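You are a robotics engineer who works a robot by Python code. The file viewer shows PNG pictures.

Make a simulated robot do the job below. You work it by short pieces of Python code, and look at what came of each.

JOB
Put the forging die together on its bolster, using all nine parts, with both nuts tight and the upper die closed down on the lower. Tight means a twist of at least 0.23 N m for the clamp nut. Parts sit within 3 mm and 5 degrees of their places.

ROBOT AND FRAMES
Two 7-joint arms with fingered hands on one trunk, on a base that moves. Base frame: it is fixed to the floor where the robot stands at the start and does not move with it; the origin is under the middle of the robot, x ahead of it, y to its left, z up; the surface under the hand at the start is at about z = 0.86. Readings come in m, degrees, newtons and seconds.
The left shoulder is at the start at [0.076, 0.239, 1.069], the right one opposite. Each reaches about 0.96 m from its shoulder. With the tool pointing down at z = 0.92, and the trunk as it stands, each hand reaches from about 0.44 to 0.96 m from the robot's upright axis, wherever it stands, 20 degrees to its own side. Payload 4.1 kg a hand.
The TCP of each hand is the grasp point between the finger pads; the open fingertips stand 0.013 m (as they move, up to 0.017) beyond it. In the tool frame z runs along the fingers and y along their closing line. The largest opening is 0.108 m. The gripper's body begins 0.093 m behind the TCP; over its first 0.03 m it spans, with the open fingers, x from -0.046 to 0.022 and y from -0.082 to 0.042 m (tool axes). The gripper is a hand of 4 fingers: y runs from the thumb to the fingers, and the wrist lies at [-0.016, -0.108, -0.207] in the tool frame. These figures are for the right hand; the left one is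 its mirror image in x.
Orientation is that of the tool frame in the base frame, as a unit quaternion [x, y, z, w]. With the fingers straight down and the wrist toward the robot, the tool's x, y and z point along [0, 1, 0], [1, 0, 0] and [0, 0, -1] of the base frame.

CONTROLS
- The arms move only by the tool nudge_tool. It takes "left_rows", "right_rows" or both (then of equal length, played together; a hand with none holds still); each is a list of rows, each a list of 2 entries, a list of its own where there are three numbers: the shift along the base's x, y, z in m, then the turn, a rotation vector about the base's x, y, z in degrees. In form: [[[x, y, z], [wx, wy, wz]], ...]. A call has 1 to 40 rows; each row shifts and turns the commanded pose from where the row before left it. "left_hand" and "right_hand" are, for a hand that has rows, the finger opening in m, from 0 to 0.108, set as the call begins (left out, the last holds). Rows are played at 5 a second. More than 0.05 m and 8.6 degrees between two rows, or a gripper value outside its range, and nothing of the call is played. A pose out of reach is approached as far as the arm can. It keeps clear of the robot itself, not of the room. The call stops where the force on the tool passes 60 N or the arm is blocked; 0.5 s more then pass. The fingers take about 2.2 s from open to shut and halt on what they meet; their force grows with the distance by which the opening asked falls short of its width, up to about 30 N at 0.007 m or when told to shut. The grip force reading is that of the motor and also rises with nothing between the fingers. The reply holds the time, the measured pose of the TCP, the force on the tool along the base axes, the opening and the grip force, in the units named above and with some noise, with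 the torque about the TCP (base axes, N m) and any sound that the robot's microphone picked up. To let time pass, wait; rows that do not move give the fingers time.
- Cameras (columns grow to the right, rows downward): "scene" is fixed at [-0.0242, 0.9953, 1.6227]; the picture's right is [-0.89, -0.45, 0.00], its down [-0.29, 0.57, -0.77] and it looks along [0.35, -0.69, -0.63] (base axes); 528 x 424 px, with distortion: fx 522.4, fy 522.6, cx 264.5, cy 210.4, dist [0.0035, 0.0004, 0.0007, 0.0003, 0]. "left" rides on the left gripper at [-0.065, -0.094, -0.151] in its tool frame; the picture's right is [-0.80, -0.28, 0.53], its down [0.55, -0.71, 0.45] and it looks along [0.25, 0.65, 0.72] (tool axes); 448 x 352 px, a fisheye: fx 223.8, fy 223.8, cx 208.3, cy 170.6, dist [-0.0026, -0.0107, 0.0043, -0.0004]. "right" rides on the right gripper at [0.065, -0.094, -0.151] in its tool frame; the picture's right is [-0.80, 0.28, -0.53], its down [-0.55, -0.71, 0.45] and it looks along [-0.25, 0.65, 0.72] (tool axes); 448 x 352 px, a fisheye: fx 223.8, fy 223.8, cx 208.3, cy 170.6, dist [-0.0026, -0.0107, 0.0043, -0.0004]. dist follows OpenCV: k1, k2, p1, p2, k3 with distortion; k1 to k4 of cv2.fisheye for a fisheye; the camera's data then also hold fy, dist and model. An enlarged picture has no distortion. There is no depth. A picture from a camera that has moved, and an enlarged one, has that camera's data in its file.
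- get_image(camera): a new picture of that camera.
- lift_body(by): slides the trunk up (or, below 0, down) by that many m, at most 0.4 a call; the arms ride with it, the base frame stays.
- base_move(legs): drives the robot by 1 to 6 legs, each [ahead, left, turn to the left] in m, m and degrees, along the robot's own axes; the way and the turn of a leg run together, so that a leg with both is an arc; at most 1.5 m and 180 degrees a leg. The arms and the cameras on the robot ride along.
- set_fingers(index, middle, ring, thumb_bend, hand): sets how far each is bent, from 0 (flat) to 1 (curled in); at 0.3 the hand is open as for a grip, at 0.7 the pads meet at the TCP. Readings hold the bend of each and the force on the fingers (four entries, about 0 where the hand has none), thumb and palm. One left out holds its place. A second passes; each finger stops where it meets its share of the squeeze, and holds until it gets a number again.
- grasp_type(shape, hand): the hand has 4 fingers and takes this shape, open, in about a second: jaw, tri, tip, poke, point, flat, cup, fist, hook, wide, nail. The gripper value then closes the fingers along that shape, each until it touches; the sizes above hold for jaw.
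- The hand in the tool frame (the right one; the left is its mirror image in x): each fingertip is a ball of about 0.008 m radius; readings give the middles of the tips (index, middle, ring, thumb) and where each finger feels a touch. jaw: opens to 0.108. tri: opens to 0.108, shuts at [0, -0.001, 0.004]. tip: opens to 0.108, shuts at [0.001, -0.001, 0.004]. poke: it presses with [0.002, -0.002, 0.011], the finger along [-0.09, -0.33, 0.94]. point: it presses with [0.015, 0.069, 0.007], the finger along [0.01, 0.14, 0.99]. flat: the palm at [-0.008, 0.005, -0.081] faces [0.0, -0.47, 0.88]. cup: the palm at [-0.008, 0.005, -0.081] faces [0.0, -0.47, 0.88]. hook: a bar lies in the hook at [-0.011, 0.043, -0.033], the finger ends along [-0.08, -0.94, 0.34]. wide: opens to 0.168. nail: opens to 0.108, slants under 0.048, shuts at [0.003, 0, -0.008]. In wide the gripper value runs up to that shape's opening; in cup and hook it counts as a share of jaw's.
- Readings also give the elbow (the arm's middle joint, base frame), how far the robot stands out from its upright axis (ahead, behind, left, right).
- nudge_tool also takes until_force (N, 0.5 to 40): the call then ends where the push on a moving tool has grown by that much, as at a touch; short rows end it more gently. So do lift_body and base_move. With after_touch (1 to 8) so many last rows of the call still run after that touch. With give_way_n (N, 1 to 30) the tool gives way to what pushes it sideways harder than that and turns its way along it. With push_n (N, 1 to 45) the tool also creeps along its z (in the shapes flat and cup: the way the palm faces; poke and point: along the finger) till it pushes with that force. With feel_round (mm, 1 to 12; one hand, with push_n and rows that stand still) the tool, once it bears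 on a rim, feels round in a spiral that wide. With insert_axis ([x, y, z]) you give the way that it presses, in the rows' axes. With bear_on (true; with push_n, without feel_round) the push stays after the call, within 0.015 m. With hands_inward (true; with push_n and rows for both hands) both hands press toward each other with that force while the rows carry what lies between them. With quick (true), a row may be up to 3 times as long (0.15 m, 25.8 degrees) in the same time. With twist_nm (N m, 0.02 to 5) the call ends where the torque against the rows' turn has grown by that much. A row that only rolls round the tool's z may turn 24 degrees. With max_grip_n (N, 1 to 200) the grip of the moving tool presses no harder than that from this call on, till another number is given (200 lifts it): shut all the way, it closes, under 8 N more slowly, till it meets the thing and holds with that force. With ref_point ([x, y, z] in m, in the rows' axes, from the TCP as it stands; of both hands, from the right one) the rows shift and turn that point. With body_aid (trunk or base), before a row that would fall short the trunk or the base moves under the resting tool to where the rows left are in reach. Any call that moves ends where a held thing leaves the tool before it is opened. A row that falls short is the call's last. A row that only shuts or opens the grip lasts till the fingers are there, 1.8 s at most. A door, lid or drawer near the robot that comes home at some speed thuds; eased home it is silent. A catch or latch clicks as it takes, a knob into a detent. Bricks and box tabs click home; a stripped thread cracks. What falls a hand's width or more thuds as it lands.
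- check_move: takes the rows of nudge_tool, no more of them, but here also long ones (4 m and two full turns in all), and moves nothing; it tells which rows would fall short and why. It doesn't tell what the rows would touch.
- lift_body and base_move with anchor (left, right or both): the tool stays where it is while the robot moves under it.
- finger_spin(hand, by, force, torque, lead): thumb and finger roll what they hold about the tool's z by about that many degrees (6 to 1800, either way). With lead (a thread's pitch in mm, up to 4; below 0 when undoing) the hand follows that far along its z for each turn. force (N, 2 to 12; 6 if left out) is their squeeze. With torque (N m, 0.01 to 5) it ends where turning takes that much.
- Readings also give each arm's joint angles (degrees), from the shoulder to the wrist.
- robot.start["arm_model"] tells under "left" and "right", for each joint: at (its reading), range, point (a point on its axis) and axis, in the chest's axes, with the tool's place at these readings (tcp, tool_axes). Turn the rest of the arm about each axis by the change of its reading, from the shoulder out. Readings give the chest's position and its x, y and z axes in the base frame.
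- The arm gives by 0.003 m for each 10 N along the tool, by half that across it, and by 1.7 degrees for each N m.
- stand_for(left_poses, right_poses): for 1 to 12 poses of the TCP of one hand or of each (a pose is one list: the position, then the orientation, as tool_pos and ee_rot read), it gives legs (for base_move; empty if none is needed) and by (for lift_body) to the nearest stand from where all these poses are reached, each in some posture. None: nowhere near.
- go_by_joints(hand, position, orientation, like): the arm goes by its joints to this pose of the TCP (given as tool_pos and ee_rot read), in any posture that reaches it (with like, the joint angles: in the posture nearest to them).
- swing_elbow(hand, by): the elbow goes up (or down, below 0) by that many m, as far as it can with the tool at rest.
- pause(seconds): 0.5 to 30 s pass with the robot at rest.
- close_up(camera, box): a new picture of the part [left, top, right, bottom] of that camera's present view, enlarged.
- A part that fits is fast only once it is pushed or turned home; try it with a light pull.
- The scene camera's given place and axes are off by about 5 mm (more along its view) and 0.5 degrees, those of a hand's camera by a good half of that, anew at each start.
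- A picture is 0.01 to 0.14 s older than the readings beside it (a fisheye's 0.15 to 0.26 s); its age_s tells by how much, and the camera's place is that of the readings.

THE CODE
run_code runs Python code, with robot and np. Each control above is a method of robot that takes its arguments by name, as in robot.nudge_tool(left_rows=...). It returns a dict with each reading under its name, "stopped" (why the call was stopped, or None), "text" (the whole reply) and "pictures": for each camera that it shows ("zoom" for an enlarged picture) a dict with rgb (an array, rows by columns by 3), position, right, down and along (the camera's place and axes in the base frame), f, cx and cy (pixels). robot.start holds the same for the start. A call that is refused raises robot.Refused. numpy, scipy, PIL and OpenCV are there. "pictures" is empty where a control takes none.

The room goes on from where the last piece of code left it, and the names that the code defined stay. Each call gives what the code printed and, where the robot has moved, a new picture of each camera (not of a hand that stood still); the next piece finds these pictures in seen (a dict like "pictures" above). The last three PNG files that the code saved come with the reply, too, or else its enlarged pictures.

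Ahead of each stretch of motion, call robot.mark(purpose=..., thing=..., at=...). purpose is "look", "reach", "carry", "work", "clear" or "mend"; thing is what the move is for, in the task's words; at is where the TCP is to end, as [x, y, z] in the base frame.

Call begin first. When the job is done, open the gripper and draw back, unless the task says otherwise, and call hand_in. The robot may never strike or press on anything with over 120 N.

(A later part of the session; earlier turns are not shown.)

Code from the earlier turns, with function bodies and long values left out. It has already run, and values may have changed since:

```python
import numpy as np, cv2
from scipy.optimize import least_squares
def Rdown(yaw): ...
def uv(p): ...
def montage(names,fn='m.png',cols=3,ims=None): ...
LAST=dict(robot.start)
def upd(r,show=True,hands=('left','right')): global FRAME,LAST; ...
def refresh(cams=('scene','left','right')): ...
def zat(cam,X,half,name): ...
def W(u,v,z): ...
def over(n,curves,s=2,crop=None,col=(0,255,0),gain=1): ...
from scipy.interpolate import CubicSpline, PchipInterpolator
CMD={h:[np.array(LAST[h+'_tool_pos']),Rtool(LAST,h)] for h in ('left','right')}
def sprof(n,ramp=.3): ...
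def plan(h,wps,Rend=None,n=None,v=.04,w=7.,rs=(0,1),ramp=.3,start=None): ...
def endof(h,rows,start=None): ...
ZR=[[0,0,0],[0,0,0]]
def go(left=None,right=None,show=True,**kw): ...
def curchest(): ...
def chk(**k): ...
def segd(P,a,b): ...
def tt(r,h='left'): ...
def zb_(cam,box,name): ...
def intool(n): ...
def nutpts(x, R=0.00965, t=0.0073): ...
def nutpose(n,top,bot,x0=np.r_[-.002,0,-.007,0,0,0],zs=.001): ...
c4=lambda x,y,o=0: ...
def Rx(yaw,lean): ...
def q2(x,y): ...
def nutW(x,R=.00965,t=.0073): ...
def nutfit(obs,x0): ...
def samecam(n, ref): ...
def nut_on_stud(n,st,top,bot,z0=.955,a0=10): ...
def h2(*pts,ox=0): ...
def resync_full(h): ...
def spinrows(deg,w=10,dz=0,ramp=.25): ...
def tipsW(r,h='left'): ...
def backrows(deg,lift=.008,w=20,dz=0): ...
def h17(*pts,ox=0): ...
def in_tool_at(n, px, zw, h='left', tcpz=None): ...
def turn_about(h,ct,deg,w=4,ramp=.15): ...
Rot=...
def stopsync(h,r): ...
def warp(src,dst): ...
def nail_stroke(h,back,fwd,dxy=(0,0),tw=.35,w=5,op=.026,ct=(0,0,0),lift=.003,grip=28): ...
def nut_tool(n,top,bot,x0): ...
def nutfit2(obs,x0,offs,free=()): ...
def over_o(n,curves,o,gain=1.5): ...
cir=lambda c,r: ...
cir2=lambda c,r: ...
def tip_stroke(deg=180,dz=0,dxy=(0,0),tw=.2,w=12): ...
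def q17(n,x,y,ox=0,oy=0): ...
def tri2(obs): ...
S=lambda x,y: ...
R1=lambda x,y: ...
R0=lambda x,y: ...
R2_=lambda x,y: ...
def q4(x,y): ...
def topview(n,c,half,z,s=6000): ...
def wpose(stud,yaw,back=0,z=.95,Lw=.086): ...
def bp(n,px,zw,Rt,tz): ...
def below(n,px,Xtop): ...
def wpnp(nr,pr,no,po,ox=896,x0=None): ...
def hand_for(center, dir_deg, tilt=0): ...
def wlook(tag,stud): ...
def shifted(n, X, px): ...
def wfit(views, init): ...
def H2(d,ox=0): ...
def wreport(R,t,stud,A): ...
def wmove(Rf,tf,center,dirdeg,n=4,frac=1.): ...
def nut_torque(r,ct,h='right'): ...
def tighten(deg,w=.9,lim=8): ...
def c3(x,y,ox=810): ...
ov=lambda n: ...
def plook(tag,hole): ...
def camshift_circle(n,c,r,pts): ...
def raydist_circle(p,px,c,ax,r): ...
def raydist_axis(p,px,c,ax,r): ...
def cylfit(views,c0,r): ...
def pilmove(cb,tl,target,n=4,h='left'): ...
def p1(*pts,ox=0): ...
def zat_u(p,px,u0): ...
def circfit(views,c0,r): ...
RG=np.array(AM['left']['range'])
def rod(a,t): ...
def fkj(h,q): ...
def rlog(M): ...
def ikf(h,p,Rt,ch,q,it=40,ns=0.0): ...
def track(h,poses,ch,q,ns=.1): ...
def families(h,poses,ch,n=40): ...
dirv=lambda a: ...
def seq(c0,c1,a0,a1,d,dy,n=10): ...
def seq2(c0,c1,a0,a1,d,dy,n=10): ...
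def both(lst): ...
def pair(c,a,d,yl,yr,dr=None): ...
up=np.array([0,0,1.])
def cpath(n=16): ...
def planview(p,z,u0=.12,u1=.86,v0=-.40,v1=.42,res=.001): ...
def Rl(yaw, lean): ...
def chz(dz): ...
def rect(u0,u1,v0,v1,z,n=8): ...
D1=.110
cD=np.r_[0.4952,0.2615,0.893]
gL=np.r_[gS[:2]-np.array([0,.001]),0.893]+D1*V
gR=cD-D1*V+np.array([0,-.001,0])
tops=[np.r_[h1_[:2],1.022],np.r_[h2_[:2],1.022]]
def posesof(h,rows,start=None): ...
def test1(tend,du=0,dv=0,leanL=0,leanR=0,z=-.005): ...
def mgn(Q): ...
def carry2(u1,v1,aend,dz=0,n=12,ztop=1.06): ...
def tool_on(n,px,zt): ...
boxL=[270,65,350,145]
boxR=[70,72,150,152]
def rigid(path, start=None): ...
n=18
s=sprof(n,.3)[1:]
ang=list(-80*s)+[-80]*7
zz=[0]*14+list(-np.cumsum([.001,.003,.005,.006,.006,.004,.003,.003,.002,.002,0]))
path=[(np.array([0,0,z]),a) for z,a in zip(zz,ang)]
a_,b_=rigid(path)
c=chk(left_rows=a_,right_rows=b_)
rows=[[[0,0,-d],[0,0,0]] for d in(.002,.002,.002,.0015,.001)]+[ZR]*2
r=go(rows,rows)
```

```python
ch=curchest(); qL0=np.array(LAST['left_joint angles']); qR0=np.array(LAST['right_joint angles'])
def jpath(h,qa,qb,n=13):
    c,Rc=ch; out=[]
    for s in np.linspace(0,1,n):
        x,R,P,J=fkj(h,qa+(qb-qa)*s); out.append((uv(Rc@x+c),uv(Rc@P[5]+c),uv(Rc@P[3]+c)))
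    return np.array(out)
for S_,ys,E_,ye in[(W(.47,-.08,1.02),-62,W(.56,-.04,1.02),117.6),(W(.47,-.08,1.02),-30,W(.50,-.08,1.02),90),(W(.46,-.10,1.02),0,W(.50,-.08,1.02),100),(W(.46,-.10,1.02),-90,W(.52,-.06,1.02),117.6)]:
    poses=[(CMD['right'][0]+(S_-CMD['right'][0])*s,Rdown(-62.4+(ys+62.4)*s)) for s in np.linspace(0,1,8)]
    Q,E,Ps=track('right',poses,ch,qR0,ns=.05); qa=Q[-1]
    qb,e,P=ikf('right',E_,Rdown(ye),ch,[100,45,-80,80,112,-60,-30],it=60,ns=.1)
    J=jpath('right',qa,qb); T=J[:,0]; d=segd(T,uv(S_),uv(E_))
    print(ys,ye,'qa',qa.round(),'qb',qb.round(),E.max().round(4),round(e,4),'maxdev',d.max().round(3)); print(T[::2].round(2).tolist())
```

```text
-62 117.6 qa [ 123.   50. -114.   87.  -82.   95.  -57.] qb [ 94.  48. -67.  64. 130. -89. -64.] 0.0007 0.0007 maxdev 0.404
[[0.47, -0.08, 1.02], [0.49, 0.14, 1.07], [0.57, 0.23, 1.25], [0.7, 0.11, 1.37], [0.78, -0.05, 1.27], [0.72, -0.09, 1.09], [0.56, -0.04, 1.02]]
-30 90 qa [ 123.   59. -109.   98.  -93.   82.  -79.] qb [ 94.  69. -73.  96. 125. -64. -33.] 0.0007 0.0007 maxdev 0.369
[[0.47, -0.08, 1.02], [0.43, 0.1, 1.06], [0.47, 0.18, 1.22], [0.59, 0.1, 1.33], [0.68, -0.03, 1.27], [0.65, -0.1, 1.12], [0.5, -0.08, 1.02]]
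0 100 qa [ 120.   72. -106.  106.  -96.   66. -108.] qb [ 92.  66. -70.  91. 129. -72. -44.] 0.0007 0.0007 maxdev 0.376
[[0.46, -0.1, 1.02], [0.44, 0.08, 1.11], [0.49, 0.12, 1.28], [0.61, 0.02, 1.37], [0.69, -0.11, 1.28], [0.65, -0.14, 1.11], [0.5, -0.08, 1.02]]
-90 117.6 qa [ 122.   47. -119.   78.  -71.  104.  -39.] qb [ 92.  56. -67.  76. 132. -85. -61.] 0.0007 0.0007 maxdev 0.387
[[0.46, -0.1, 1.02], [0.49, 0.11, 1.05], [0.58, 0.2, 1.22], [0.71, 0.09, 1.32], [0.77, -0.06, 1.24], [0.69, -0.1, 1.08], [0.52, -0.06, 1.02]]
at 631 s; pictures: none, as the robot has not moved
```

```python
cM=np.r_[(CMD['left'][0]+CMD['right'][0])[:2]/2,0.886]+0.0033*dirv(-62.4)
D2=.065
g2L=cM-D2*dirv(27.6)-.003*dirv(-62.4); g2R=cM+D2*dirv(27.6)-.003*dirv(117.6)
print(uv(cM),uv(g2L),uv(g2R))
def fkw(h,q):
    c,Rc=ch; x,R,P,J=fkj(h,q); return Rc@x+c,Rot.from_matrix(Rc@R),(Rc@P.T).T+c
pa=W(.44,.0,.96); Q,E,Ps=track('right',[(CMD['right'][0]+(pa-CMD['right'][0])*s,Rdown(-62.4)) for s in np.linspace(0,1,6)],ch,qR0,ns=.05); qa=Q[-1]
pb=g2R+np.array([0,0,.075]); qb,e,P=ikf('right',pb,Rdown(117.6),ch,[90,30,-62,55,115,-75,-60],it=60,ns=.1)
print(qa.round(),qb.round(),e)
def cost(x):
    qS,qE=x[:7],x[7:]; s=np.linspace(0,1,9); F=[fkw('right',qS+(qE-qS)*t) for t in s]; T=np.array([uv(f[0]) for f in F]); Wr=np.array([uv(f[2][5]) for f in F])
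    d=segd(T,T[0],T[-1]+1e-9)
    res=[np.maximum(d-.13,0)*30,np.maximum(1.09-T[:,2],0)*30,np.maximum(T[:,0]-.66,0)*30,np.maximum(T[:,1]-.0,0)*20,np.maximum(1.14-Wr[:,2],0)*20,np.maximum(Wr[:,1]+.04,0)*20]
    res+=[np.diff(np.vstack([uv(pa),T[0]]),axis=0).ravel()*2,np.diff(np.vstack([uv(pb),T[-1]]),axis=0).ravel()*2,np.diff(T,axis=0).ravel()*3]
    res+=[np.radians(qS-qa)*.4,np.radians(qE-qb)*.4,np.radians(qE-qS)[:4]*.3,[max(35-qS[5],0)*.1,max(qE[5]+35,0)*.1]]
    return np.concatenate(res)
x0=np.r_[qa+(qb-qa)*.25,qa+(qb-qa)*.75]; x0[[1,8]]+=35
sol=least_squares(cost,x0,x_scale=20,bounds=(np.r_[RG[:,0],RG[:,0]]+8,np.r_[RG[:,1],RG[:,1]]-8),max_nfev=60); qS,qE=sol.x[:7],sol.x[7:]
print(qS.round(),qE.round())
for t in np.linspace(0,1,7):
    p,R,P=fkw('right',qS+(qE-qS)*t); print(uv(p).round(2),'toolz',uv(R.apply([0,0,1])).round(2),'tooly',uv(R.apply([0,1,0])).round(2),'wrist',uv(P[5]).round(2),'elbow',uv(P[3]).round(2))
```

```text
[0.5517 0.0958 0.886 ] [0.4872 0.0875 0.886 ] [0.6163 0.1042 0.886 ]
[ 121.   41. -113.   92.  -79.   93.  -42.] [ 94.  23. -60.  41. 117. -88. -66.] 0.0007421780618520409
[ 100.   80. -105.  101.   -8.   47.  -38.] [101.  59. -79. 105.  84. -54. -62.]
[ 0.48 -0.02  1.09] toolz [ 0.6   0.8  -0.04] tooly [-0.53  0.35 -0.77] wrist [ 0.41 -0.22  1.19] elbow [ 0.12 -0.38  1.22]
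[0.55 0.   1.16] toolz [0.75 0.64 0.17] tooly [-0.36  0.61 -0.71] wrist [ 0.42 -0.19  1.21] elbow [ 0.14 -0.37  1.22]
[ 0.6  -0.    1.21] toolz [0.88 0.41 0.24] tooly [-0.2   0.77 -0.6 ] wrist [ 0.44 -0.16  1.23] elbow [ 0.16 -0.36  1.22]
[ 0.64 -0.01  1.22] toolz [0.97 0.18 0.18] tooly [-0.07  0.86 -0.51] wrist [ 0.45 -0.14  1.25] elbow [ 0.18 -0.34  1.23]
[ 0.66 -0.02  1.19] toolz [ 1. -0. -0.] tooly [ 0.    0.88 -0.48] wrist [ 0.46 -0.11  1.26] elbow [ 0.19 -0.32  1.23]
[ 0.65 -0.01  1.14] toolz [ 0.96 -0.13 -0.25] tooly [-0.02  0.86 -0.51] wrist [ 0.46 -0.07  1.26] elbow [ 0.21 -0.31  1.23]
[0.61 0.   1.09] toolz [ 0.84 -0.19 -0.5 ] tooly [-0.15  0.82 -0.56] wrist [ 0.46 -0.04  1.26] elbow [ 0.22 -0.29  1.23]
at 631 s; pictures: none, as the robot has not moved
```

```python
def cost(x):
    qS,qE=x[:7],x[7:]; s=np.linspace(0,1,9); F=[fkw('right',qS+(qE-qS)*t) for t in s]; T=np.array([uv(f[0]) for f in F]); Wr=np.array([uv(f[2][5]) for f in F])
    d=segd(T,T[0],T[-1]+1e-9)
    res=[np.maximum(d-.13,0)*30,np.maximum(1.085-T[:,2],0)*30,np.maximum(T[:,0]-.66,0)*30,np.maximum(T[:,1]+.07,0)*30,np.maximum(1.14-Wr[:,2],0)*20,np.maximum(Wr[:,1]+.08,0)*20]
    res+=[(T[0]-uv(pa))*2,(T[-1]-uv(pb))*2,np.diff(T,axis=0).ravel()*3]
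    res+=[np.radians(qS-qa)*.4,np.radians(qE-qb)*.4,np.radians(qE-qS)[:4]*.3,[max(35-qS[5],0)*.1,max(qE[5]+35,0)*.1]]
    return np.concatenate(res)
sol=least_squares(cost,sol.x,x_scale=20,bounds=(np.r_[RG[:,0],RG[:,0]]+8,np.r_[RG[:,1],RG[:,1]]-8),max_nfev=60); qS,qE=sol.x[:7],sol.x[7:]
print(qS.round(),qE.round())
for t in np.linspace(0,1,5):
    p,R,P=fkw('right',qS+(qE-qS)*t); print(uv(p).round(2),'toolz',uv(R.apply([0,0,1])).round(2),'tooly',uv(R.apply([0,1,0])).round(2),'wrist',uv(P[5]).round(2),'elbow',uv(P[3]).round(2))
pS,RS,_=fkw('right',qS); pE,RE,_=fkw('right',qE)
print('turns',np.degrees((RS*CMD['right'][1].inv()).magnitude()),np.degrees((Rdown(117.6)*RE.inv()).magnitude()))
pR0=CMD['right'][0]; pL0=CMD['left'][0]
lift=[[[0,0,d],[0,0,0]] for d in(0,.002,.004,.012,.018)]
stR=endof('right',lift); stL=endof('left',lift)
rR=lift+plan('right',[pR0+[0,0,.075],W(.45,-.03,.99),pS],RS,v=.04,w=8.2,rs=(.12,1),start=stR,ramp=.2)
nn=len(rR)-len(lift)
rL=lift+plan('left',[pL0+[0,0,.062],np.r_[g2L[:2],.94],np.r_[g2L[:2],.915],g2L],None,n=nn,start=stL,ramp=.45)
print(len(rR),chk(left_rows=rL,right_rows=rR))
PR=posesof('right',rR); PL=posesof('left',rL)
Q,E,Ps=track('right',PR,ch,qR0,ns=.05); print(Q[-1].round(),E.max())
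QL,EL,PsL=track('left',PL,ch,qL0,ns=.05); print(QL[-1].round(),EL.max())
for k in range(3,len(rR),2): print(k,uv(PR[k][0]).round(3),uv(Ps[k][5]).round(2),'|',uv(PL[k][0]).round(3))
```

```text
[ 100.   87. -107.  103.   -9.   45.  -38.] [102.  63. -82. 105.  83. -58. -62.]
[ 0.48 -0.08  1.08] toolz [ 0.69  0.72 -0.04] tooly [-0.47  0.41 -0.78] wrist [ 0.38 -0.27  1.19] elbow [ 0.07 -0.4   1.22]
[ 0.58 -0.07  1.18] toolz [0.88 0.42 0.22] tooly [-0.18  0.72 -0.67] wrist [ 0.41 -0.23  1.22] elbow [ 0.11 -0.38  1.22]
[ 0.65 -0.09  1.21] toolz [0.98 0.06 0.17] tooly [ 0.04  0.84 -0.54] wrist [ 0.43 -0.18  1.25] elbow [ 0.14 -0.36  1.23]
[ 0.66 -0.09  1.16] toolz [ 0.97 -0.2  -0.13] tooly [ 0.11  0.84 -0.53] wrist [ 0.45 -0.13  1.26] elbow [ 0.18 -0.34  1.23]
[ 0.61 -0.07  1.08] toolz [ 0.81 -0.32 -0.49] tooly [-0.07  0.78 -0.62] wrist [ 0.46 -0.08  1.26] elbow [ 0.2  -0.31  1.23]
turns 120.25172924876827 61.765246947870615
30 ['every row is in reach']
[ 84.  86. -85. 100. -20.  48. -28.] 0.0007422470833999328
[ 88.  44. -79. 105.  92. -46.   4.] 0.000501372034193601
3 [0.441 0.08  0.896] [0.41 0.18 1.1 ] | [0.662 0.118 0.896]
5 [0.441 0.08  0.915] [0.41 0.18 1.12] | [0.662 0.118 0.914]
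7 [0.441 0.08  0.929] [0.41 0.18 1.14] | [0.661 0.118 0.922]
9 [0.442 0.071 0.949] [0.41 0.17 1.16] | [0.653 0.117 0.933]
11 [0.443 0.05  0.961] [0.42 0.12 1.18] | [0.633 0.113 0.937]
13 [0.445 0.028 0.97 ] [0.43 0.06 1.2 ] | [0.608 0.109 0.939]
15 [0.447 0.006 0.979] [ 0.44 -0.    1.21] | [0.581 0.104 0.94 ]
17 [ 0.451 -0.014  0.991] [ 0.44 -0.07  1.22] | [0.553 0.099 0.94 ]
19 [ 0.456 -0.032  1.005] [ 0.43 -0.13  1.21] | [0.525 0.094 0.938]
21 [ 0.462 -0.047  1.023] [ 0.42 -0.19  1.21] | [0.499 0.09  0.935]
23 [ 0.468 -0.059  1.042] [ 0.4  -0.22  1.2 ] | [0.487 0.088 0.919]
25 [ 0.475 -0.07   1.062] [ 0.39 -0.25  1.19] | [0.487 0.088 0.901]
27 [ 0.481 -0.079  1.078] [ 0.38 -0.26  1.19] | [0.487 0.088 0.89 ]
29 [ 0.483 -0.083  1.084] [ 0.38 -0.27  1.19] | [0.487 0.088 0.886]
at 631 s; pictures: scene
```

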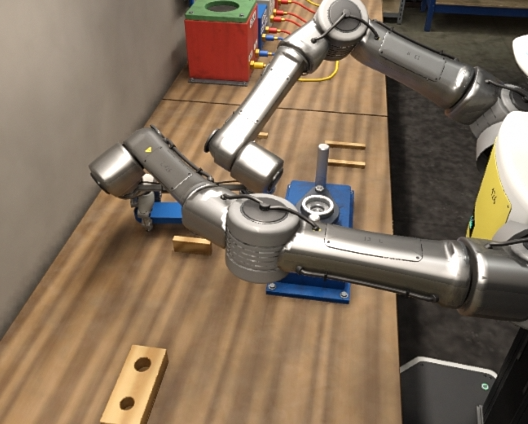

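```python
lift=[[[0,0,d],[0,0,0]] for d in(0,0,.001,.001,.002,.004,.011,.017)]
stR=endof('right',lift); stL=endof('left',lift)
rR=lift+plan('right',[pR0+[0,0,.075],W(.45,-.03,.99),pS],RS,v=.04,w=8.2,rs=(.12,1),start=stR,ramp=.2)
nn=len(rR)-len(lift)
rL=lift+plan('left',[pL0+[0,0,.062],np.r_[g2L[:2],.94],np.r_[g2L[:2],.915],g2L],None,n=nn,start=stL,ramp=.45)
c=chk(left_rows=rL,right_rows=rR); print(len(rR),c)
if c==['every row is in reach']:
    robot.mark(purpose='reach',thing='upper die',at=[float(x) for x in g2L])
    r=go(rL,rR,left_hand=0.076,right_hand=0.076); tt(r,'left')
    refresh(); zat('scene',cM+[0,0,.01],70,'Sm'); zb_('left',[150,130,290,300],'Lm')
    montage(['Sm','Lm'],'m.png',3)
```

```text
33 ['every row is in reach']
t 641.4 stopped: None frame 198
   ["left joints allow a turn about the tool's z of: [160.0, 0.0]", "right joints allow a turn about the tool's z of: [210.0, -120.0]"]
  left [0.4377 0.2307 0.8858] yaw/tilt [-62.82  -0.78  -0.19] F [-0.5, 0.1, 0.9] M [-0.03, -0.04, -0.06] open 0.075 grip 0.1 ff [0.0, 1.1, 0.0, 0.0, 0.0, 0.1]
  right [0.4859 0.0698 1.0814] yaw/tilt [155.74  25.98  51.02] F [0.1, 0.1, 0.4] M [0.0, 0.01, -0.02] open 0.0755 grip 0.0 ff [0.1, 0.0, 0.0, 0.0, 0.1, 0.0]
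   cmd [0.4379 0.2307 0.886 ] meas-cmd mm [-0.2 -0.  -0.2] rot [-0.19  0.78 -0.42] elbow [0.1707, 0.564, 1.2071] q [102.2, 43.2, -97.8, 103.6, 105.5, -31.5, -0.7]
   cmd [0.4854 0.0673 1.0841] meas-cmd mm [ 0.5  2.5 -2.7] rot [ 0.17  0.18 -0.64] elbow [0.1969, -0.369, 1.1833] q [85.3, 86.7, -87.5, 101.0, -18.6, 46.9, -29.3]
   tips [[-0.0092, 0.0449, 0.0043], [0.009, 0.045, 0.0051], [0.027, -0.0077, -0.06], [0.0047, -0.0456, 0.003]] touch [None, [0.0127, 0.0642, -0.0086], None, None] meanF None
at 641 s; pictures: scene, right, left, m.png
```

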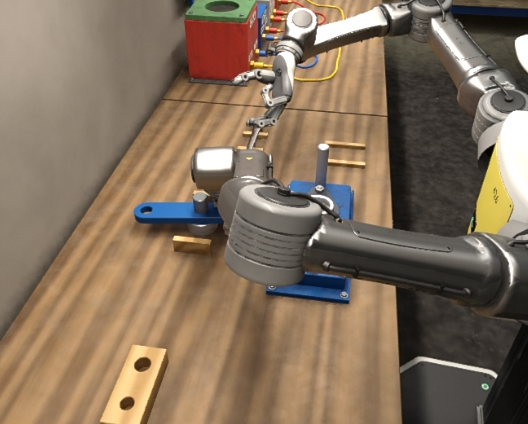

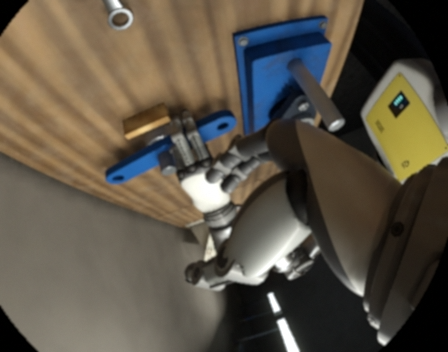

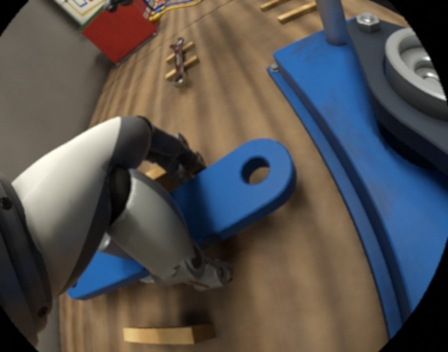

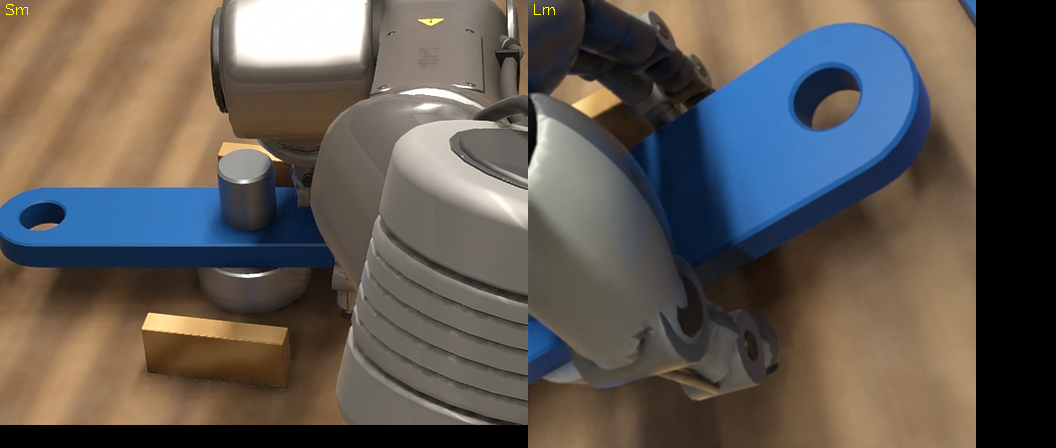

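```python
def die_curves(c,a,zt=None,R=None):
    # c: centre of the plate's top face; a: direction of the big hole (deg)
    R=R if R is not None else Rot.from_euler('z',a,degrees=True)
    t=np.linspace(-.1196,.1196,25); k=np.linspace(-np.pi/2,np.pi/2,12); hw=.026
    o=np.vstack([np.c_[t,0*t+hw],np.c_[t,0*t-hw],np.c_[.1196+hw*np.cos(k),hw*np.sin(k)],np.c_[-.1196-hw*np.cos(k),hw*np.sin(k)]])
    L=[cir([.1196,0,0],.0143),cir([-.1196,0,0],.0117),cir([0,0,.0372],.0135),np.c_[o,0*o[:,0]-.0012]]
    return [R.apply(x)+c for x in L]
cP=np.r_[cM[:2],.9083]
zat('scene',cP+.1196*dirv(27.6),18,'Sh'); zat('scene',cP+[0,0,.02],18,'Ss'); zat('left',cP-.1196*dirv(27.6),28,'Lh'); zat('right',W(.55,.03,.89),35,'Rb'); zat('scene',W(.55,.18,.89),28,'Sb'); zat('right',cP+.1196*dirv(27.6),18,'Rh')
cv=die_curves(cP,27.6)+[rect(.51,.59,.099+.0735,.099+.0875,.8936),rect(.51,.59,.099-.0875,.099-.0735,.8936)]
ns=['Sh','Ss','Sb','Lh','Rb','Rh']; montage(ns,'m.png',3,[over(n,cv,s=1,gain=1.2) for n in ns])
```

```text
at 641 s; pictures: m.png
```

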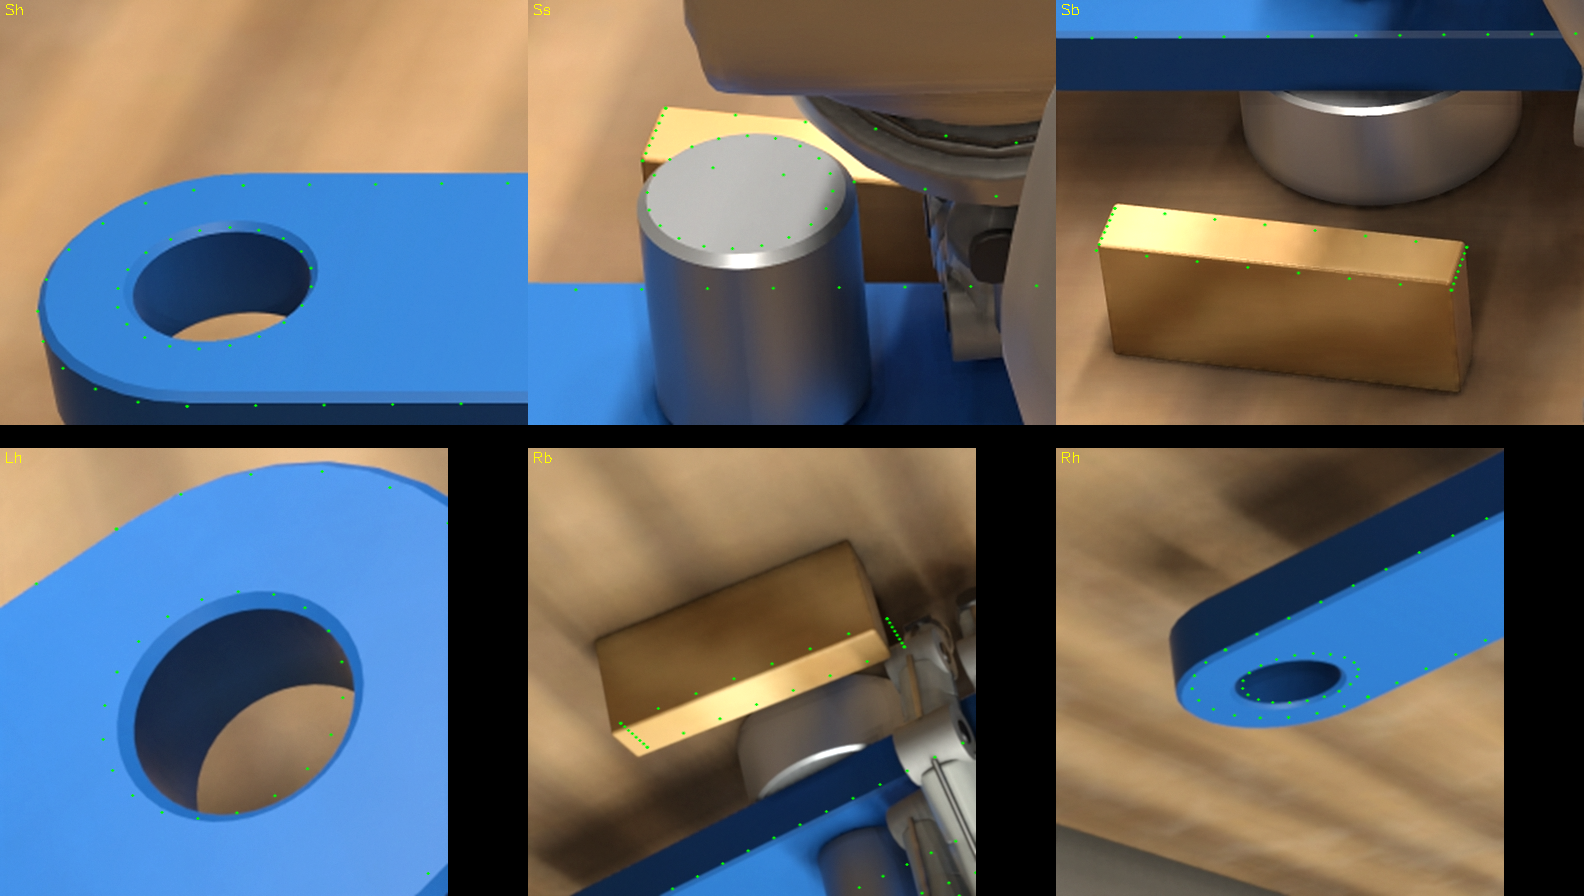

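```python
ch=curchest(); qS=np.array(LAST['right_joint angles'])
def show_j(qa,qb,n=9):
    T=[]
    for t in np.linspace(0,1,n):
        p,R,P=fkw('right',qa+(qb-qa)*t); T.append(p); print(uv(p).round(3),'toolz',uv(R.apply([0,0,1])).round(2),'tooly',uv(R.apply([0,1,0])).round(2),'wrist',uv(P[5]).round(2))
    T=np.array(T); print('dev',segd(T,T[0],T[-1]).max().round(3))
for E_ in(W(.58,.0,1.04),):
    qb,e,P=ikf('right',E_,Rdown(117.6),ch,[100,50,-80,80,112,-70,-60],it=60,ns=.05); print(qb.round(),e); show_j(qS,qb)
qE2,e,P=ikf('right',pE,RE,ch,qE,it=30); print(qE2.round(),e); show_j(qS,qE2)
```

```text
[ 99.  41. -71.  53. 132. -90. -66.] 5.69577399319662e-10
[ 0.481 -0.083  1.085] toolz [ 0.7   0.71 -0.03] tooly [-0.46  0.42 -0.78] wrist [ 0.38 -0.27  1.19]
[ 0.581 -0.098  1.178] toolz [0.86 0.46 0.22] tooly [-0.22  0.73 -0.65] wrist [ 0.42 -0.26  1.21]
[ 0.664 -0.147  1.236] toolz [0.95 0.12 0.3 ] tooly [ 0.03  0.89 -0.45] wrist [ 0.46 -0.26  1.24]
[ 0.724 -0.201  1.243] toolz [ 0.96 -0.21  0.17] tooly [ 0.25  0.93 -0.27] wrist [ 0.5  -0.25  1.25]
[ 0.755 -0.233  1.203] toolz [ 0.9  -0.42 -0.1 ] tooly [ 0.4   0.9  -0.19] wrist [ 0.53 -0.24  1.26]
[ 0.755 -0.222  1.137] toolz [ 0.76 -0.47 -0.44] tooly [ 0.44  0.88 -0.19] wrist [ 0.56 -0.22  1.26]
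[ 0.722 -0.168  1.073] toolz [ 0.55 -0.38 -0.74] tooly [ 0.34  0.92 -0.21] wrist [ 0.58 -0.19  1.26]
[ 0.66  -0.085  1.037] toolz [ 0.29 -0.19 -0.94] tooly [ 0.13  0.98 -0.16] wrist [ 0.6  -0.15  1.25]
[0.58 0.   1.04] toolz [-0.  0. -1.] tooly [-0.17  0.98  0.  ] wrist [ 0.61 -0.1   1.25]
dev 0.327
[101.  63. -82. 104.  83. -58. -62.] 2.3841906290347122e-05
[ 0.481 -0.083  1.085] toolz [ 0.7   0.71 -0.03] tooly [-0.46  0.42 -0.78] wrist [ 0.38 -0.27  1.19]
[ 0.529 -0.066  1.148] toolz [0.79 0.59 0.16] tooly [-0.32  0.62 -0.72] wrist [ 0.39 -0.25  1.2 ]
[ 0.573 -0.066  1.196] toolz [0.87 0.43 0.26] tooly [-0.19  0.76 -0.62] wrist [ 0.41 -0.23  1.22]
[ 0.612 -0.076  1.222] toolz [0.93 0.24 0.28] tooly [-0.06  0.85 -0.52] wrist [ 0.42 -0.21  1.23]
[ 0.642 -0.087  1.224] toolz [0.98 0.06 0.21] tooly [ 0.04  0.89 -0.46] wrist [ 0.43 -0.19  1.24]
[ 0.66  -0.094  1.205] toolz [ 0.99 -0.09  0.07] tooly [ 0.11  0.89 -0.44] wrist [ 0.44 -0.16  1.25]
[ 0.662 -0.093  1.169] toolz [ 0.97 -0.2  -0.11] tooly [ 0.12  0.87 -0.48] wrist [ 0.45 -0.14  1.26]
[ 0.645 -0.084  1.127] toolz [ 0.91 -0.27 -0.31] tooly [ 0.06  0.83 -0.55] wrist [ 0.46 -0.11  1.26]
[ 0.609 -0.069  1.085] toolz [ 0.81 -0.32 -0.49] tooly [-0.07  0.78 -0.62] wrist [ 0.46 -0.08  1.26]
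dev 0.144
at 641 s; pictures: none, as the robot has not moved
```

```python
cP=np.r_[cM[:2],.9083]-.001*dirv(27.6)+.0005*dirv(-62.4); aP=27.2
g2R=np.r_[cP[:2],.886]+D2*dirv(aP)-.003*dirv(aP+90)-np.array([.0007,.002,0])
robot.mark(purpose='reach',thing='upper die',at=[float(x) for x in g2R])
try:
    r=upd(robot.go_by_joints(hand='right',position=[float(x) for x in pE],orientation=[float(x) for x in RE.as_quat()],like=[float(x) for x in qE2]),hands=('right',))
    print(r['right_joint angles'],r['right_elbow']); CMD['right']=[pE.copy(),RE]
    rR=plan('right',[W(.615,.03,1.02),np.r_[g2R[:2],.985],np.r_[g2R[:2],.93],g2R],aP+90,v=.035,w=8.,rs=(0,.68),ramp=.25)
    c=chk(right_rows=rR); print(len(rR),c)
    if r['stopped'] is None and c==['every row is in reach'] and r['right_joint angles'][5]<0:
        r=go(None,rR,right_hand=0.074); tt(r,'right'); tt(r,'left')
except robot.Refused as e: print('refused',e)
refresh()
```

```text
t 644.1 stopped: None frame 199
  right [0.6026 0.1199 1.0838] yaw/tilt [112.55  49.78  -3.22] F [0.3, 0.1, 0.1] M [-0.02, 0.0, 0.03] open 0.0755 grip 0.1 ff [0.1, 0.1, 0.0, 0.0, 0.0, 0.0]
[99.9, 63.6, -79.8, 105.3, 82.2, -58.7, -62.4] [0.2849, -0.2321, 1.2265]
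18 ['every row is in reach']
t 648.8 stopped: None frame 200
   ["right joints allow a turn about the tool's z of: [80.0, 0.0]"]
  right [0.5531 0.2828 0.886 ] yaw/tilt [117.18   0.     0.  ] F [0.3, -0.5, 1.1] M [0.02, 0.01, 0.01] open 0.0732 grip 0.0 ff [0.0, 0.0, 0.0, 0.0, 0.0, 0.0]
   cmd [0.5548 0.2823 0.886 ] meas-cmd mm [-1.7  0.5  0. ] rot [ 0.    0.   -0.02] elbow [0.338, -0.0124, 1.1118] q [89.9, 25.9, -70.3, 46.8, 123.8, -78.6, -68.2]
   tips [[0.0094, 0.044, 0.0036], [-0.01, 0.0447, 0.0041], [-0.0274, -0.0082, -0.0603], [-0.0056, -0.0443, 0.0028]] touch None meanF None
   tips [[-0.0092, 0.0449, 0.0043], [0.0102, 0.0465, 0.0039], [0.027, -0.0077, -0.06], [0.0047, -0.0456, 0.003]] touch [None, [0.0119, 0.0666, -0.0077], None, None] meanF None
at 649 s; pictures: scene, right
```

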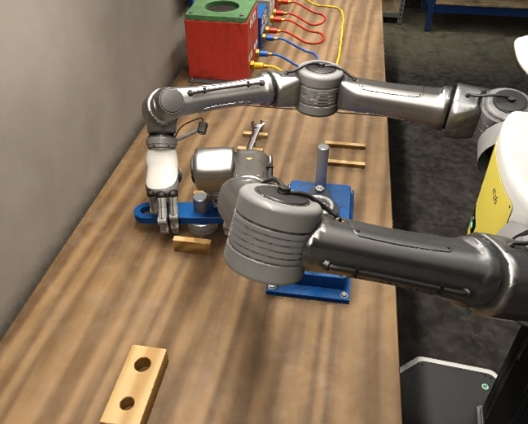

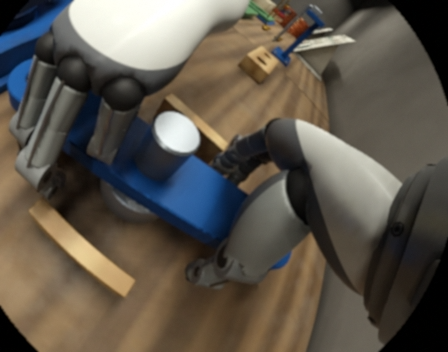

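```python
ch=curchest(); qL0=np.array(LAST['left_joint angles']); qR0=np.array(LAST['right_joint angles'])
zb_('right',[110,95,250,260],'Rm'); zb_('left',[170,125,310,265],'Lm'); zat('scene',CMD['right'][0],25,'Sm')
cv=die_curves(cP,aP)
montage(['Rm','Lm','Sm'],'m.png',3,[over(n,cv,s=1,gain=1.2) for n in['Rm','Lm','Sm']])
c0=(CMD['left'][0]+CMD['right'][0])/2
print(uv(c0),uv(CMD['left'][0]),uv(CMD['right'][0]))
def carry2path(uE,vE,zE,turn,n=26):
    s=sprof(n,.25)[1:]
    z=(zE-c0[2])*PchipInterpolator([0,.15,.5,1],[0,.27,.66,1])(s); a=turn*PchipInterpolator([0,.12,.3,1],[0,0,.14,1])(s); t=PchipInterpolator([0,.12,.4,1],[0,0,.2,1])(s)
    d=W(uE,vE,0)-np.r_[c0[:2],0]
    return [(d*tt_+np.array([0,0,zz_]),aa) for tt_,zz_,aa in zip(t,z,a)]
for uE,vE in[(.43,.10),(.43,.14),(.41,.14),(.45,.14)]:
    path=carry2path(uE,vE,1.04,-99.6); last=path[-1]
    ext=[(last[0]+np.array([0,0,-dz]),last[1]) for dz in(.035,.07)]
    a_,b_=rigid(path+ext); print(uE,vE,[x[:200] for x in chk(left_rows=a_,right_rows=b_)])
    for h,rows,q0 in(('left',a_,qL0),('right',b_,qR0)):
        Q,E,Ps=track(h,posesof(h,rows),ch,q0,ns=.03)
        dmin=[min(segd(np.array(tops),P[i],P[i+1]).min() for i in(2,3,4,5)) for P in Ps]
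        print('  ',h,'err',E.max().round(4),'q',Q[-3].round(),'mg',round(mgn(Q)),'pillar dist',np.round(min(dmin),3))
print('max turn/row',max(abs(x[1][2]) for x in a_))
```

```text
[0.5507 0.0944 0.886 ] [0.4872 0.0875 0.886 ] [0.6142 0.1014 0.886 ]
0.43 0.1 ['every row is in reach']
   left err 0.0 q [ 102.   34.  -68.   75.  141. -112.  -99.] mg 3 pillar dist 0.186
   right err 0.0 q [111.  64. -89. 132.  75. -73.  92.] mg 9 pillar dist 0.122
0.43 0.14 ['every row is in reach']
   left err 0.0 q [ 101.   40.  -69.   79.  142. -112. -101.] mg 3 pillar dist 0.186
   right err 0.0 q [114.  58. -89. 130.  75. -74.  96.] mg 11 pillar dist 0.122
0.41 0.14 ['every row is in reach']
   left err 0.0 q [  98.   41.  -63.   85.  141. -112.  -95.] mg 3 pillar dist 0.186
   right err 0.0 q [114.  59. -89. 134.  76. -75.  98.] mg 7 pillar dist 0.122
0.45 0.14 ['every row is in reach']
   left err 0.0 q [ 104.   38.  -74.   73.  143. -113. -106.] mg 2 pillar dist 0.186
   right err 0.0 q [113.  57. -90. 127.  75. -73.  93.] mg 15 pillar dist 0.122
max turn/row 6.4611398582142385
at 649 s; pictures: scene, m.png
```

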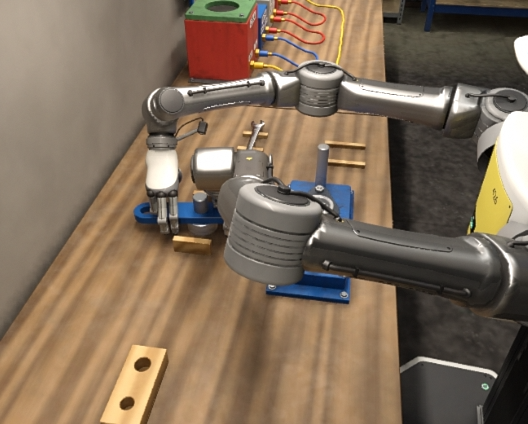

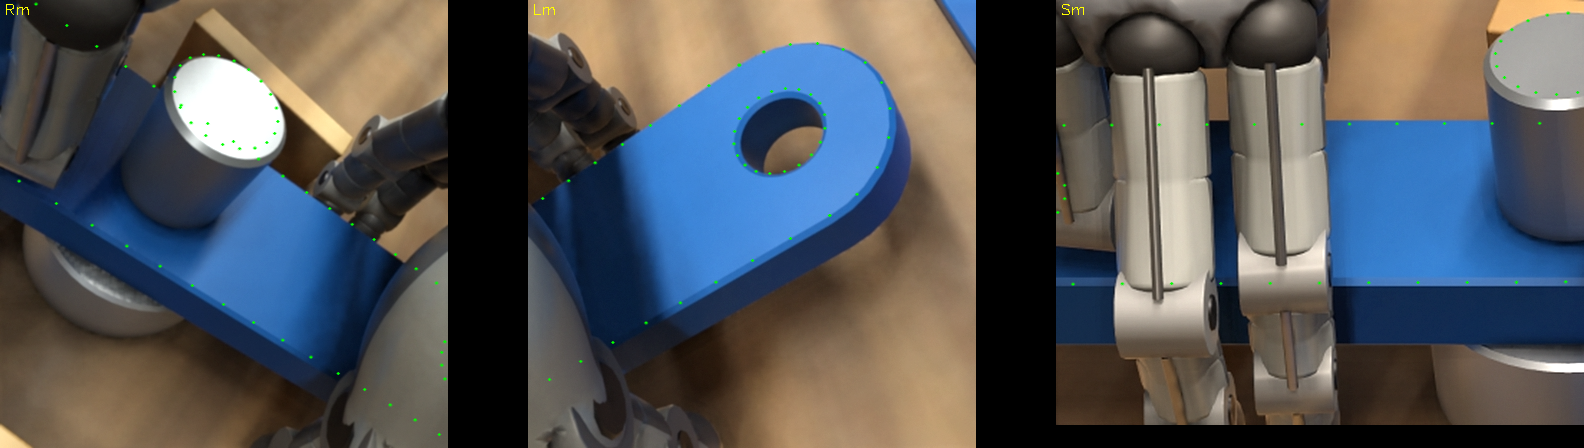

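```python
for uE,vE in[(.30,.098),(.34,.098),(.37,.098),(.39,.098),(.41,.098),(.46,.098),(.48,.098)]:
    path=carry2path(uE,vE,1.04,-99.6); last=path[-1]
    ext=[(last[0]+np.array([0,0,-dz]),last[1]) for dz in(.035,.07)]
    a_,b_=rigid(path+ext); print(uE,vE,[x[:260] for x in chk(left_rows=a_,right_rows=b_)])
```

```text
0.3 0.098 ['right hand would fall short: row 22, 23, 24, 25, 27, 28 (row 22: joint 4 at its end (1 is at the shoulder); short by 0.009 m and 2.0 degrees; another posture of the arm reaches the last pose; with body_aid the robot looks for a place from which the rows are in']
0.34 0.098 ['right hand would fall short: row 25, 27, 28 (row 25: joint 3, 4 at its end (1 is at the shoulder); short by 0.009 m and 3.0 degrees; another posture of the arm reaches the last pose; with body_aid the robot looks for a place from which the rows are in reach)']
0.37 0.098 ['every row is in reach']
0.39 0.098 ['every row is in reach']
0.41 0.098 ['every row is in reach']
0.46 0.098 ['every row is in reach']
0.48 0.098 ['every row is in reach']
at 649 s; pictures: scene
```

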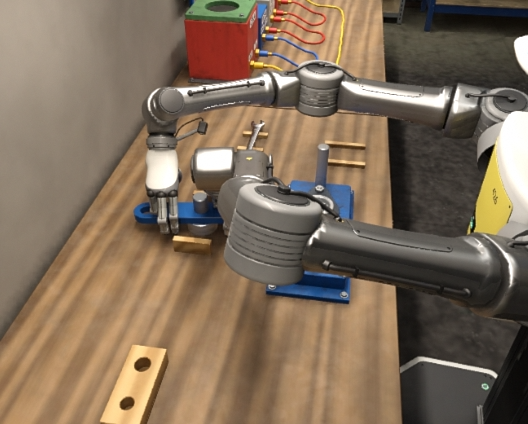

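```python
r=go([ZR]*9,[ZR]*9,left_hand=0.0,right_hand=0.0,max_grip_n=200); tt(r,'left'); tt(r,'right')
ok=all(r[h+'_grasp_force']>26 and all(r[h+'_touch'][i] is not None for i in(0,1,3)) and max(r[h+'_touch'][i][2] for i in(0,1,3))<-.003 for h in('left','right'))
print('ok',ok)
if ok:
    robot.mark(purpose='carry',thing='upper die',at=[float(x) for x in W(.3006,.0984+D2,.975)])
    rows=[[[0,0,d],[0,0,0]] for d in(.002,.004,.007,.009,.008,.004)]+[ZR]*2
    r=go(rows,rows); tt(r,'left'); tt(r,'right')
refresh()
zb_('right',[110,95,250,260],'Rm2'); zb_('left',[170,125,310,265],'Lm2'); zat('scene',np.r_[cP[:2],.93]+.03*dirv(aP),55,'Sm2')
montage(['Rm2','Lm2','Sm2'],'m.png',3)
```

```text
t 652.9 stopped: None frame 201
   ["left joints allow a turn about the tool's z of: [70.0, 0.0]", "right joints allow a turn about the tool's z of: [80.0, 0.0]"]
  left [0.4395 0.2315 0.8813] yaw/tilt [-62.35  -0.72   0.06] F [-2.5, 0.6, -4.1] M [0.16, 0.06, 0.3] open 0.0339 grip 29.9 ff [19.2, 11.3, 0.1, 0.1, 30.0, 0.0]
  right [0.5562 0.2825 0.8815] yaw/tilt [116.96  -0.03  -0.36] F [3.3, -1.5, -5.6] M [-0.15, -0.03, -0.03] open 0.0362 grip 29.6 ff [16.6, 10.4, 0.1, 0.1, 28.1, 0.0]
   cmd [0.4379 0.2307 0.886 ] meas-cmd mm [ 1.6  0.8 -4.7] rot [0.06 0.72 0.06] elbow [0.173, 0.5616, 1.2177] q [103.5, 43.2, -99.8, 104.7, 104.2, -29.8, 1.4]
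   cmd [0.5548 0.2823 0.886 ] meas-cmd mm [ 1.4  0.2 -4.5] rot [-0.36  0.03 -0.24] elbow [0.3379, -0.0152, 1.1107] q [89.7, 26.3, -70.6, 47.9, 123.6, -78.0, -67.7]
   tips [[-0.01, 0.0258, 0.0027], [0.0093, 0.0193, 0.0018], [0.0265, -0.0042, -0.0712], [0.0008, -0.024, 0.0024]] touch [[-0.0114, 0.0293, -0.0101], [0.0092, 0.0319, -0.0107], None, [0.0004, -0.023, -0.01]] meanF [-1.31, 0.43, -1.86]
   tips [[0.0099, 0.0289, 0.0033], [-0.0107, 0.0231, 0.002], [-0.0271, -0.0055, -0.0709], [-0.0013, -0.0211, 0.0007]] touch [[0.0107, 0.0338, -0.0099], [-0.01, 0.0324, -0.0087], None, [-0.0012, -0.0209, -0.009]] meanF [1.01, -0.32, -2.99]
ok True
t 655.0 stopped: None frame 202
   ["left joints allow a turn about the tool's z of: [70.0, -10.0]", "right joints allow a turn about the tool's z of: [80.0, 0.0]"]
  left [0.4383 0.2313 0.918 ] yaw/tilt [-62.35  -0.58  -0.03] F [-3.3, -0.6, -15.0] M [0.18, 0.06, 0.27] open 0.0336 grip 29.8 ff [20.6, 10.9, 0.0, 0.1, 30.0, 0.0]
  right [0.5563 0.2815 0.9184] yaw/tilt [116.82  -0.17  -0.28] F [2.2, 0.6, -14.5] M [-0.22, -0.08, -0.13] open 0.0363 grip 30.0 ff [17.0, 11.3, 0.0, 0.0, 26.6, 0.0]
   cmd [0.4379 0.2307 0.92  ] meas-cmd mm [ 0.4  0.6 -2. ] rot [-0.03  0.58  0.06] elbow [0.1647, 0.5646, 1.2287] q [105.0, 44.7, -96.0, 104.4, 107.7, -34.2, -0.2]
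   cmd [0.5548 0.2823 0.92  ] meas-cmd mm [ 1.5 -0.8 -1.6] rot [-0.28  0.17 -0.38] elbow [0.3387, -0.0144, 1.1314] q [92.0, 27.0, -68.8, 47.7, 123.6, -80.7, -65.9]
   tips [[-0.01, 0.0258, 0.0027], [0.0099, 0.0185, 0.003], [0.0265, -0.0042, -0.0712], [0.0008, -0.024, 0.0024]] touch [[-0.0116, 0.0303, -0.0098], [0.0084, 0.0307, -0.0105], None, [0.0007, -0.0225, -0.0101]] meanF [-2.42, 0.08, -15.1]
   tips [[0.0096, 0.0293, 0.0035], [-0.0083, 0.0236, 0.0027], [-0.0271, -0.0055, -0.0709], [-0.0013, -0.0211, 0.0007]] touch [[0.0102, 0.033, -0.0099], [-0.0088, 0.0322, -0.009], None, [-0.0013, -0.0211, -0.0107]] meanF [2.41, 0.04, -13.6]
at 655 s; pictures: scene, right, left, m.png
```

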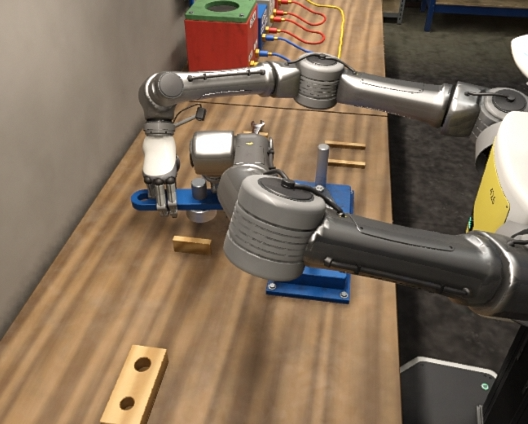

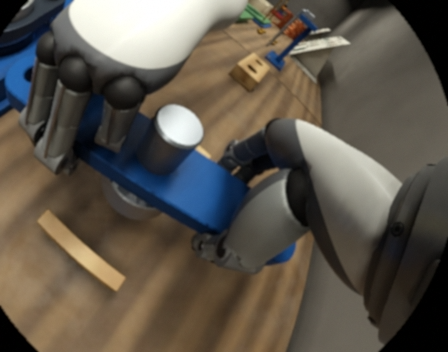

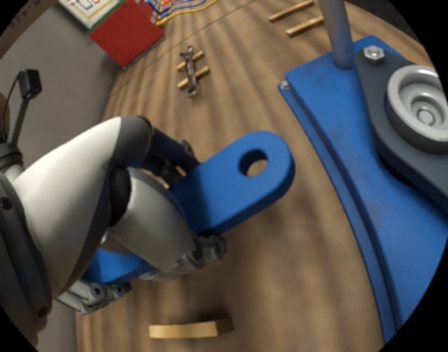

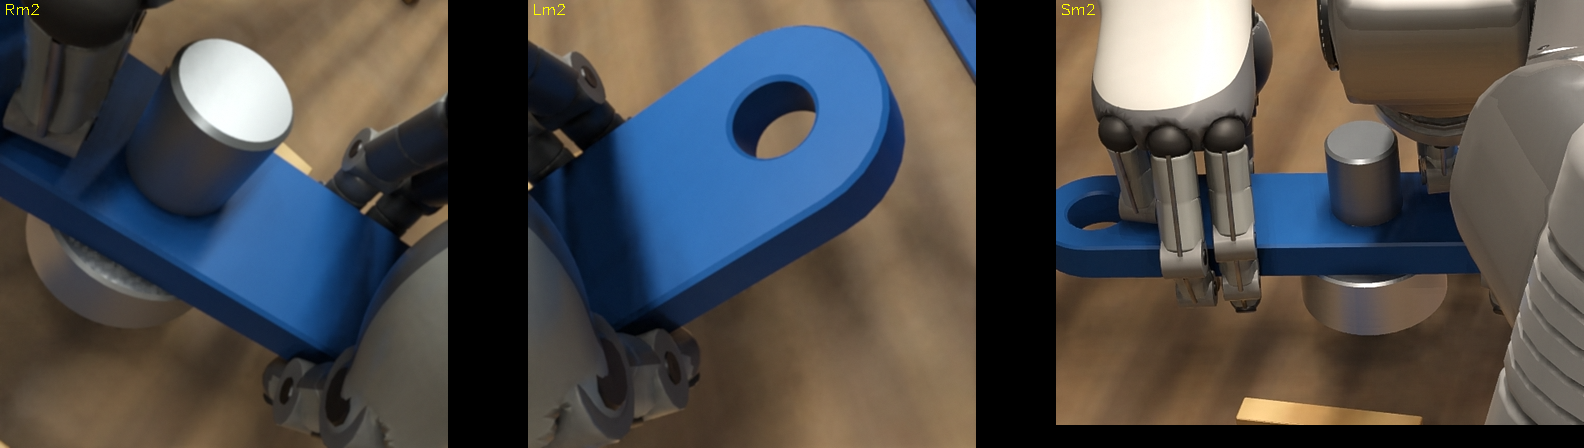

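```python
c0=(CMD['left'][0]+CMD['right'][0])/2
n=24; s=sprof(n,.3)[1:]
z=(1.03-c0[2])*PchipInterpolator([0,.3,1],[0,.45,1])(s); a=-99.6*PchipInterpolator([0,.15,1],[0,.1,1])(s); t=PchipInterpolator([0,.15,1],[0,.1,1])(s)
d=W(.42,.0984,0)-np.r_[c0[:2],0]
path=[(d*tt_+np.array([0,0,zz_]),aa) for tt_,zz_,aa in zip(t,z,a)]
a_,b_=rigid(path); c=chk(left_rows=a_,right_rows=b_); print(c,max(abs(x[1][2]) for x in a_))
for h,rows,q0 in(('left',a_,np.array(LAST['left_joint angles'])),('right',b_,np.array(LAST['right_joint angles']))):
    Q,E,Ps=track(h,posesof(h,rows),ch,q0,ns=.03)
    print(h,np.round([min(segd(np.array(tops),P[i],P[i+1]).min() for i in(2,3,4,5)) for P in Ps],2))
if c==['every row is in reach']:
    r=go(a_+[ZR]*2,b_+[ZR]*2); tt(r,'left'); tt(r,'right')
    refresh()
    zb_('right',[110,95,250,260],'Rm3'); zb_('left',[170,125,310,265],'Lm3')
    montage(['Rm3','Lm3'],'m.png',3)
```

```text
['every row is in reach'] 6.359321137514357
left [0.2  0.2  0.21 0.21 0.21 0.22 0.22 0.22 0.23 0.23 0.23 0.24 0.24 0.25 0.25 0.26 0.26 0.26 0.26 0.26 0.26 0.26 0.26 0.26]
right [0.13 0.14 0.15 0.16 0.17 0.19 0.2  0.22 0.23 0.23 0.23 0.24 0.24 0.23 0.23 0.22 0.21 0.2  0.19 0.18 0.18 0.18 0.18 0.18]
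t 660.7 stopped: None frame 203
   ["left joints allow a turn about the tool's z of: [60.0, -190.0]", "right joints allow a turn about the tool's z of: [80.0, -170.0]"]
  left [0.3563 0.2816 1.0299] yaw/tilt [-162.02   -0.08    0.48] F [-2.1, 3.0, -14.1] M [-0.06, -0.07, 0.26] open 0.0329 grip 30.5 ff [19.7, 10.0, 0.0, 0.0, 28.4, 0.0]
  right [0.3869 0.158  1.0291] yaw/tilt [17.41 -0.46  0.34] F [1.5, -2.5, -14.1] M [-0.04, 0.11, -0.24] open 0.0357 grip 30.2 ff [18.5, 9.0, 0.1, 0.0, 26.3, 0.1]
   cmd [0.3549 0.2827 1.03  ] meas-cmd mm [ 1.4 -1.1 -0.1] rot [ 0.48  0.08 -0.02] elbow [0.2013, 0.5206, 1.1938] q [98.7, 34.4, -63.2, 79.5, 138.7, -111.8, -94.4]
   cmd [0.3863 0.1589 1.03  ] meas-cmd mm [ 0.6 -0.9 -0.9] rot [ 0.34  0.46 -0.19] elbow [0.2397, -0.2246, 1.3168] q [121.3, 65.3, -101.4, 135.3, 74.6, -65.3, 96.1]
   tips [[-0.01, 0.0258, 0.0027], [0.0089, 0.0189, 0.0038], [0.0265, -0.0042, -0.0712], [0.0008, -0.024, 0.0024]] touch [[-0.0119, 0.0301, -0.0117], [0.0081, 0.0313, -0.0107], None, [0.0004, -0.0226, -0.0095]] meanF [-1.29, 3.41, -14.49]
   tips [[0.0102, 0.0288, 0.003], [-0.0086, 0.0221, 0.0031], [-0.0271, -0.0055, -0.0709], [-0.0004, -0.0203, 0.0009]] touch [[0.0115, 0.033, -0.0099], [-0.0081, 0.0323, -0.0112], None, [-0.0013, -0.0207, -0.0096]] meanF [1.55, -3.16, -14.64]
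at 661 s; pictures: scene, right, left, m.png
```

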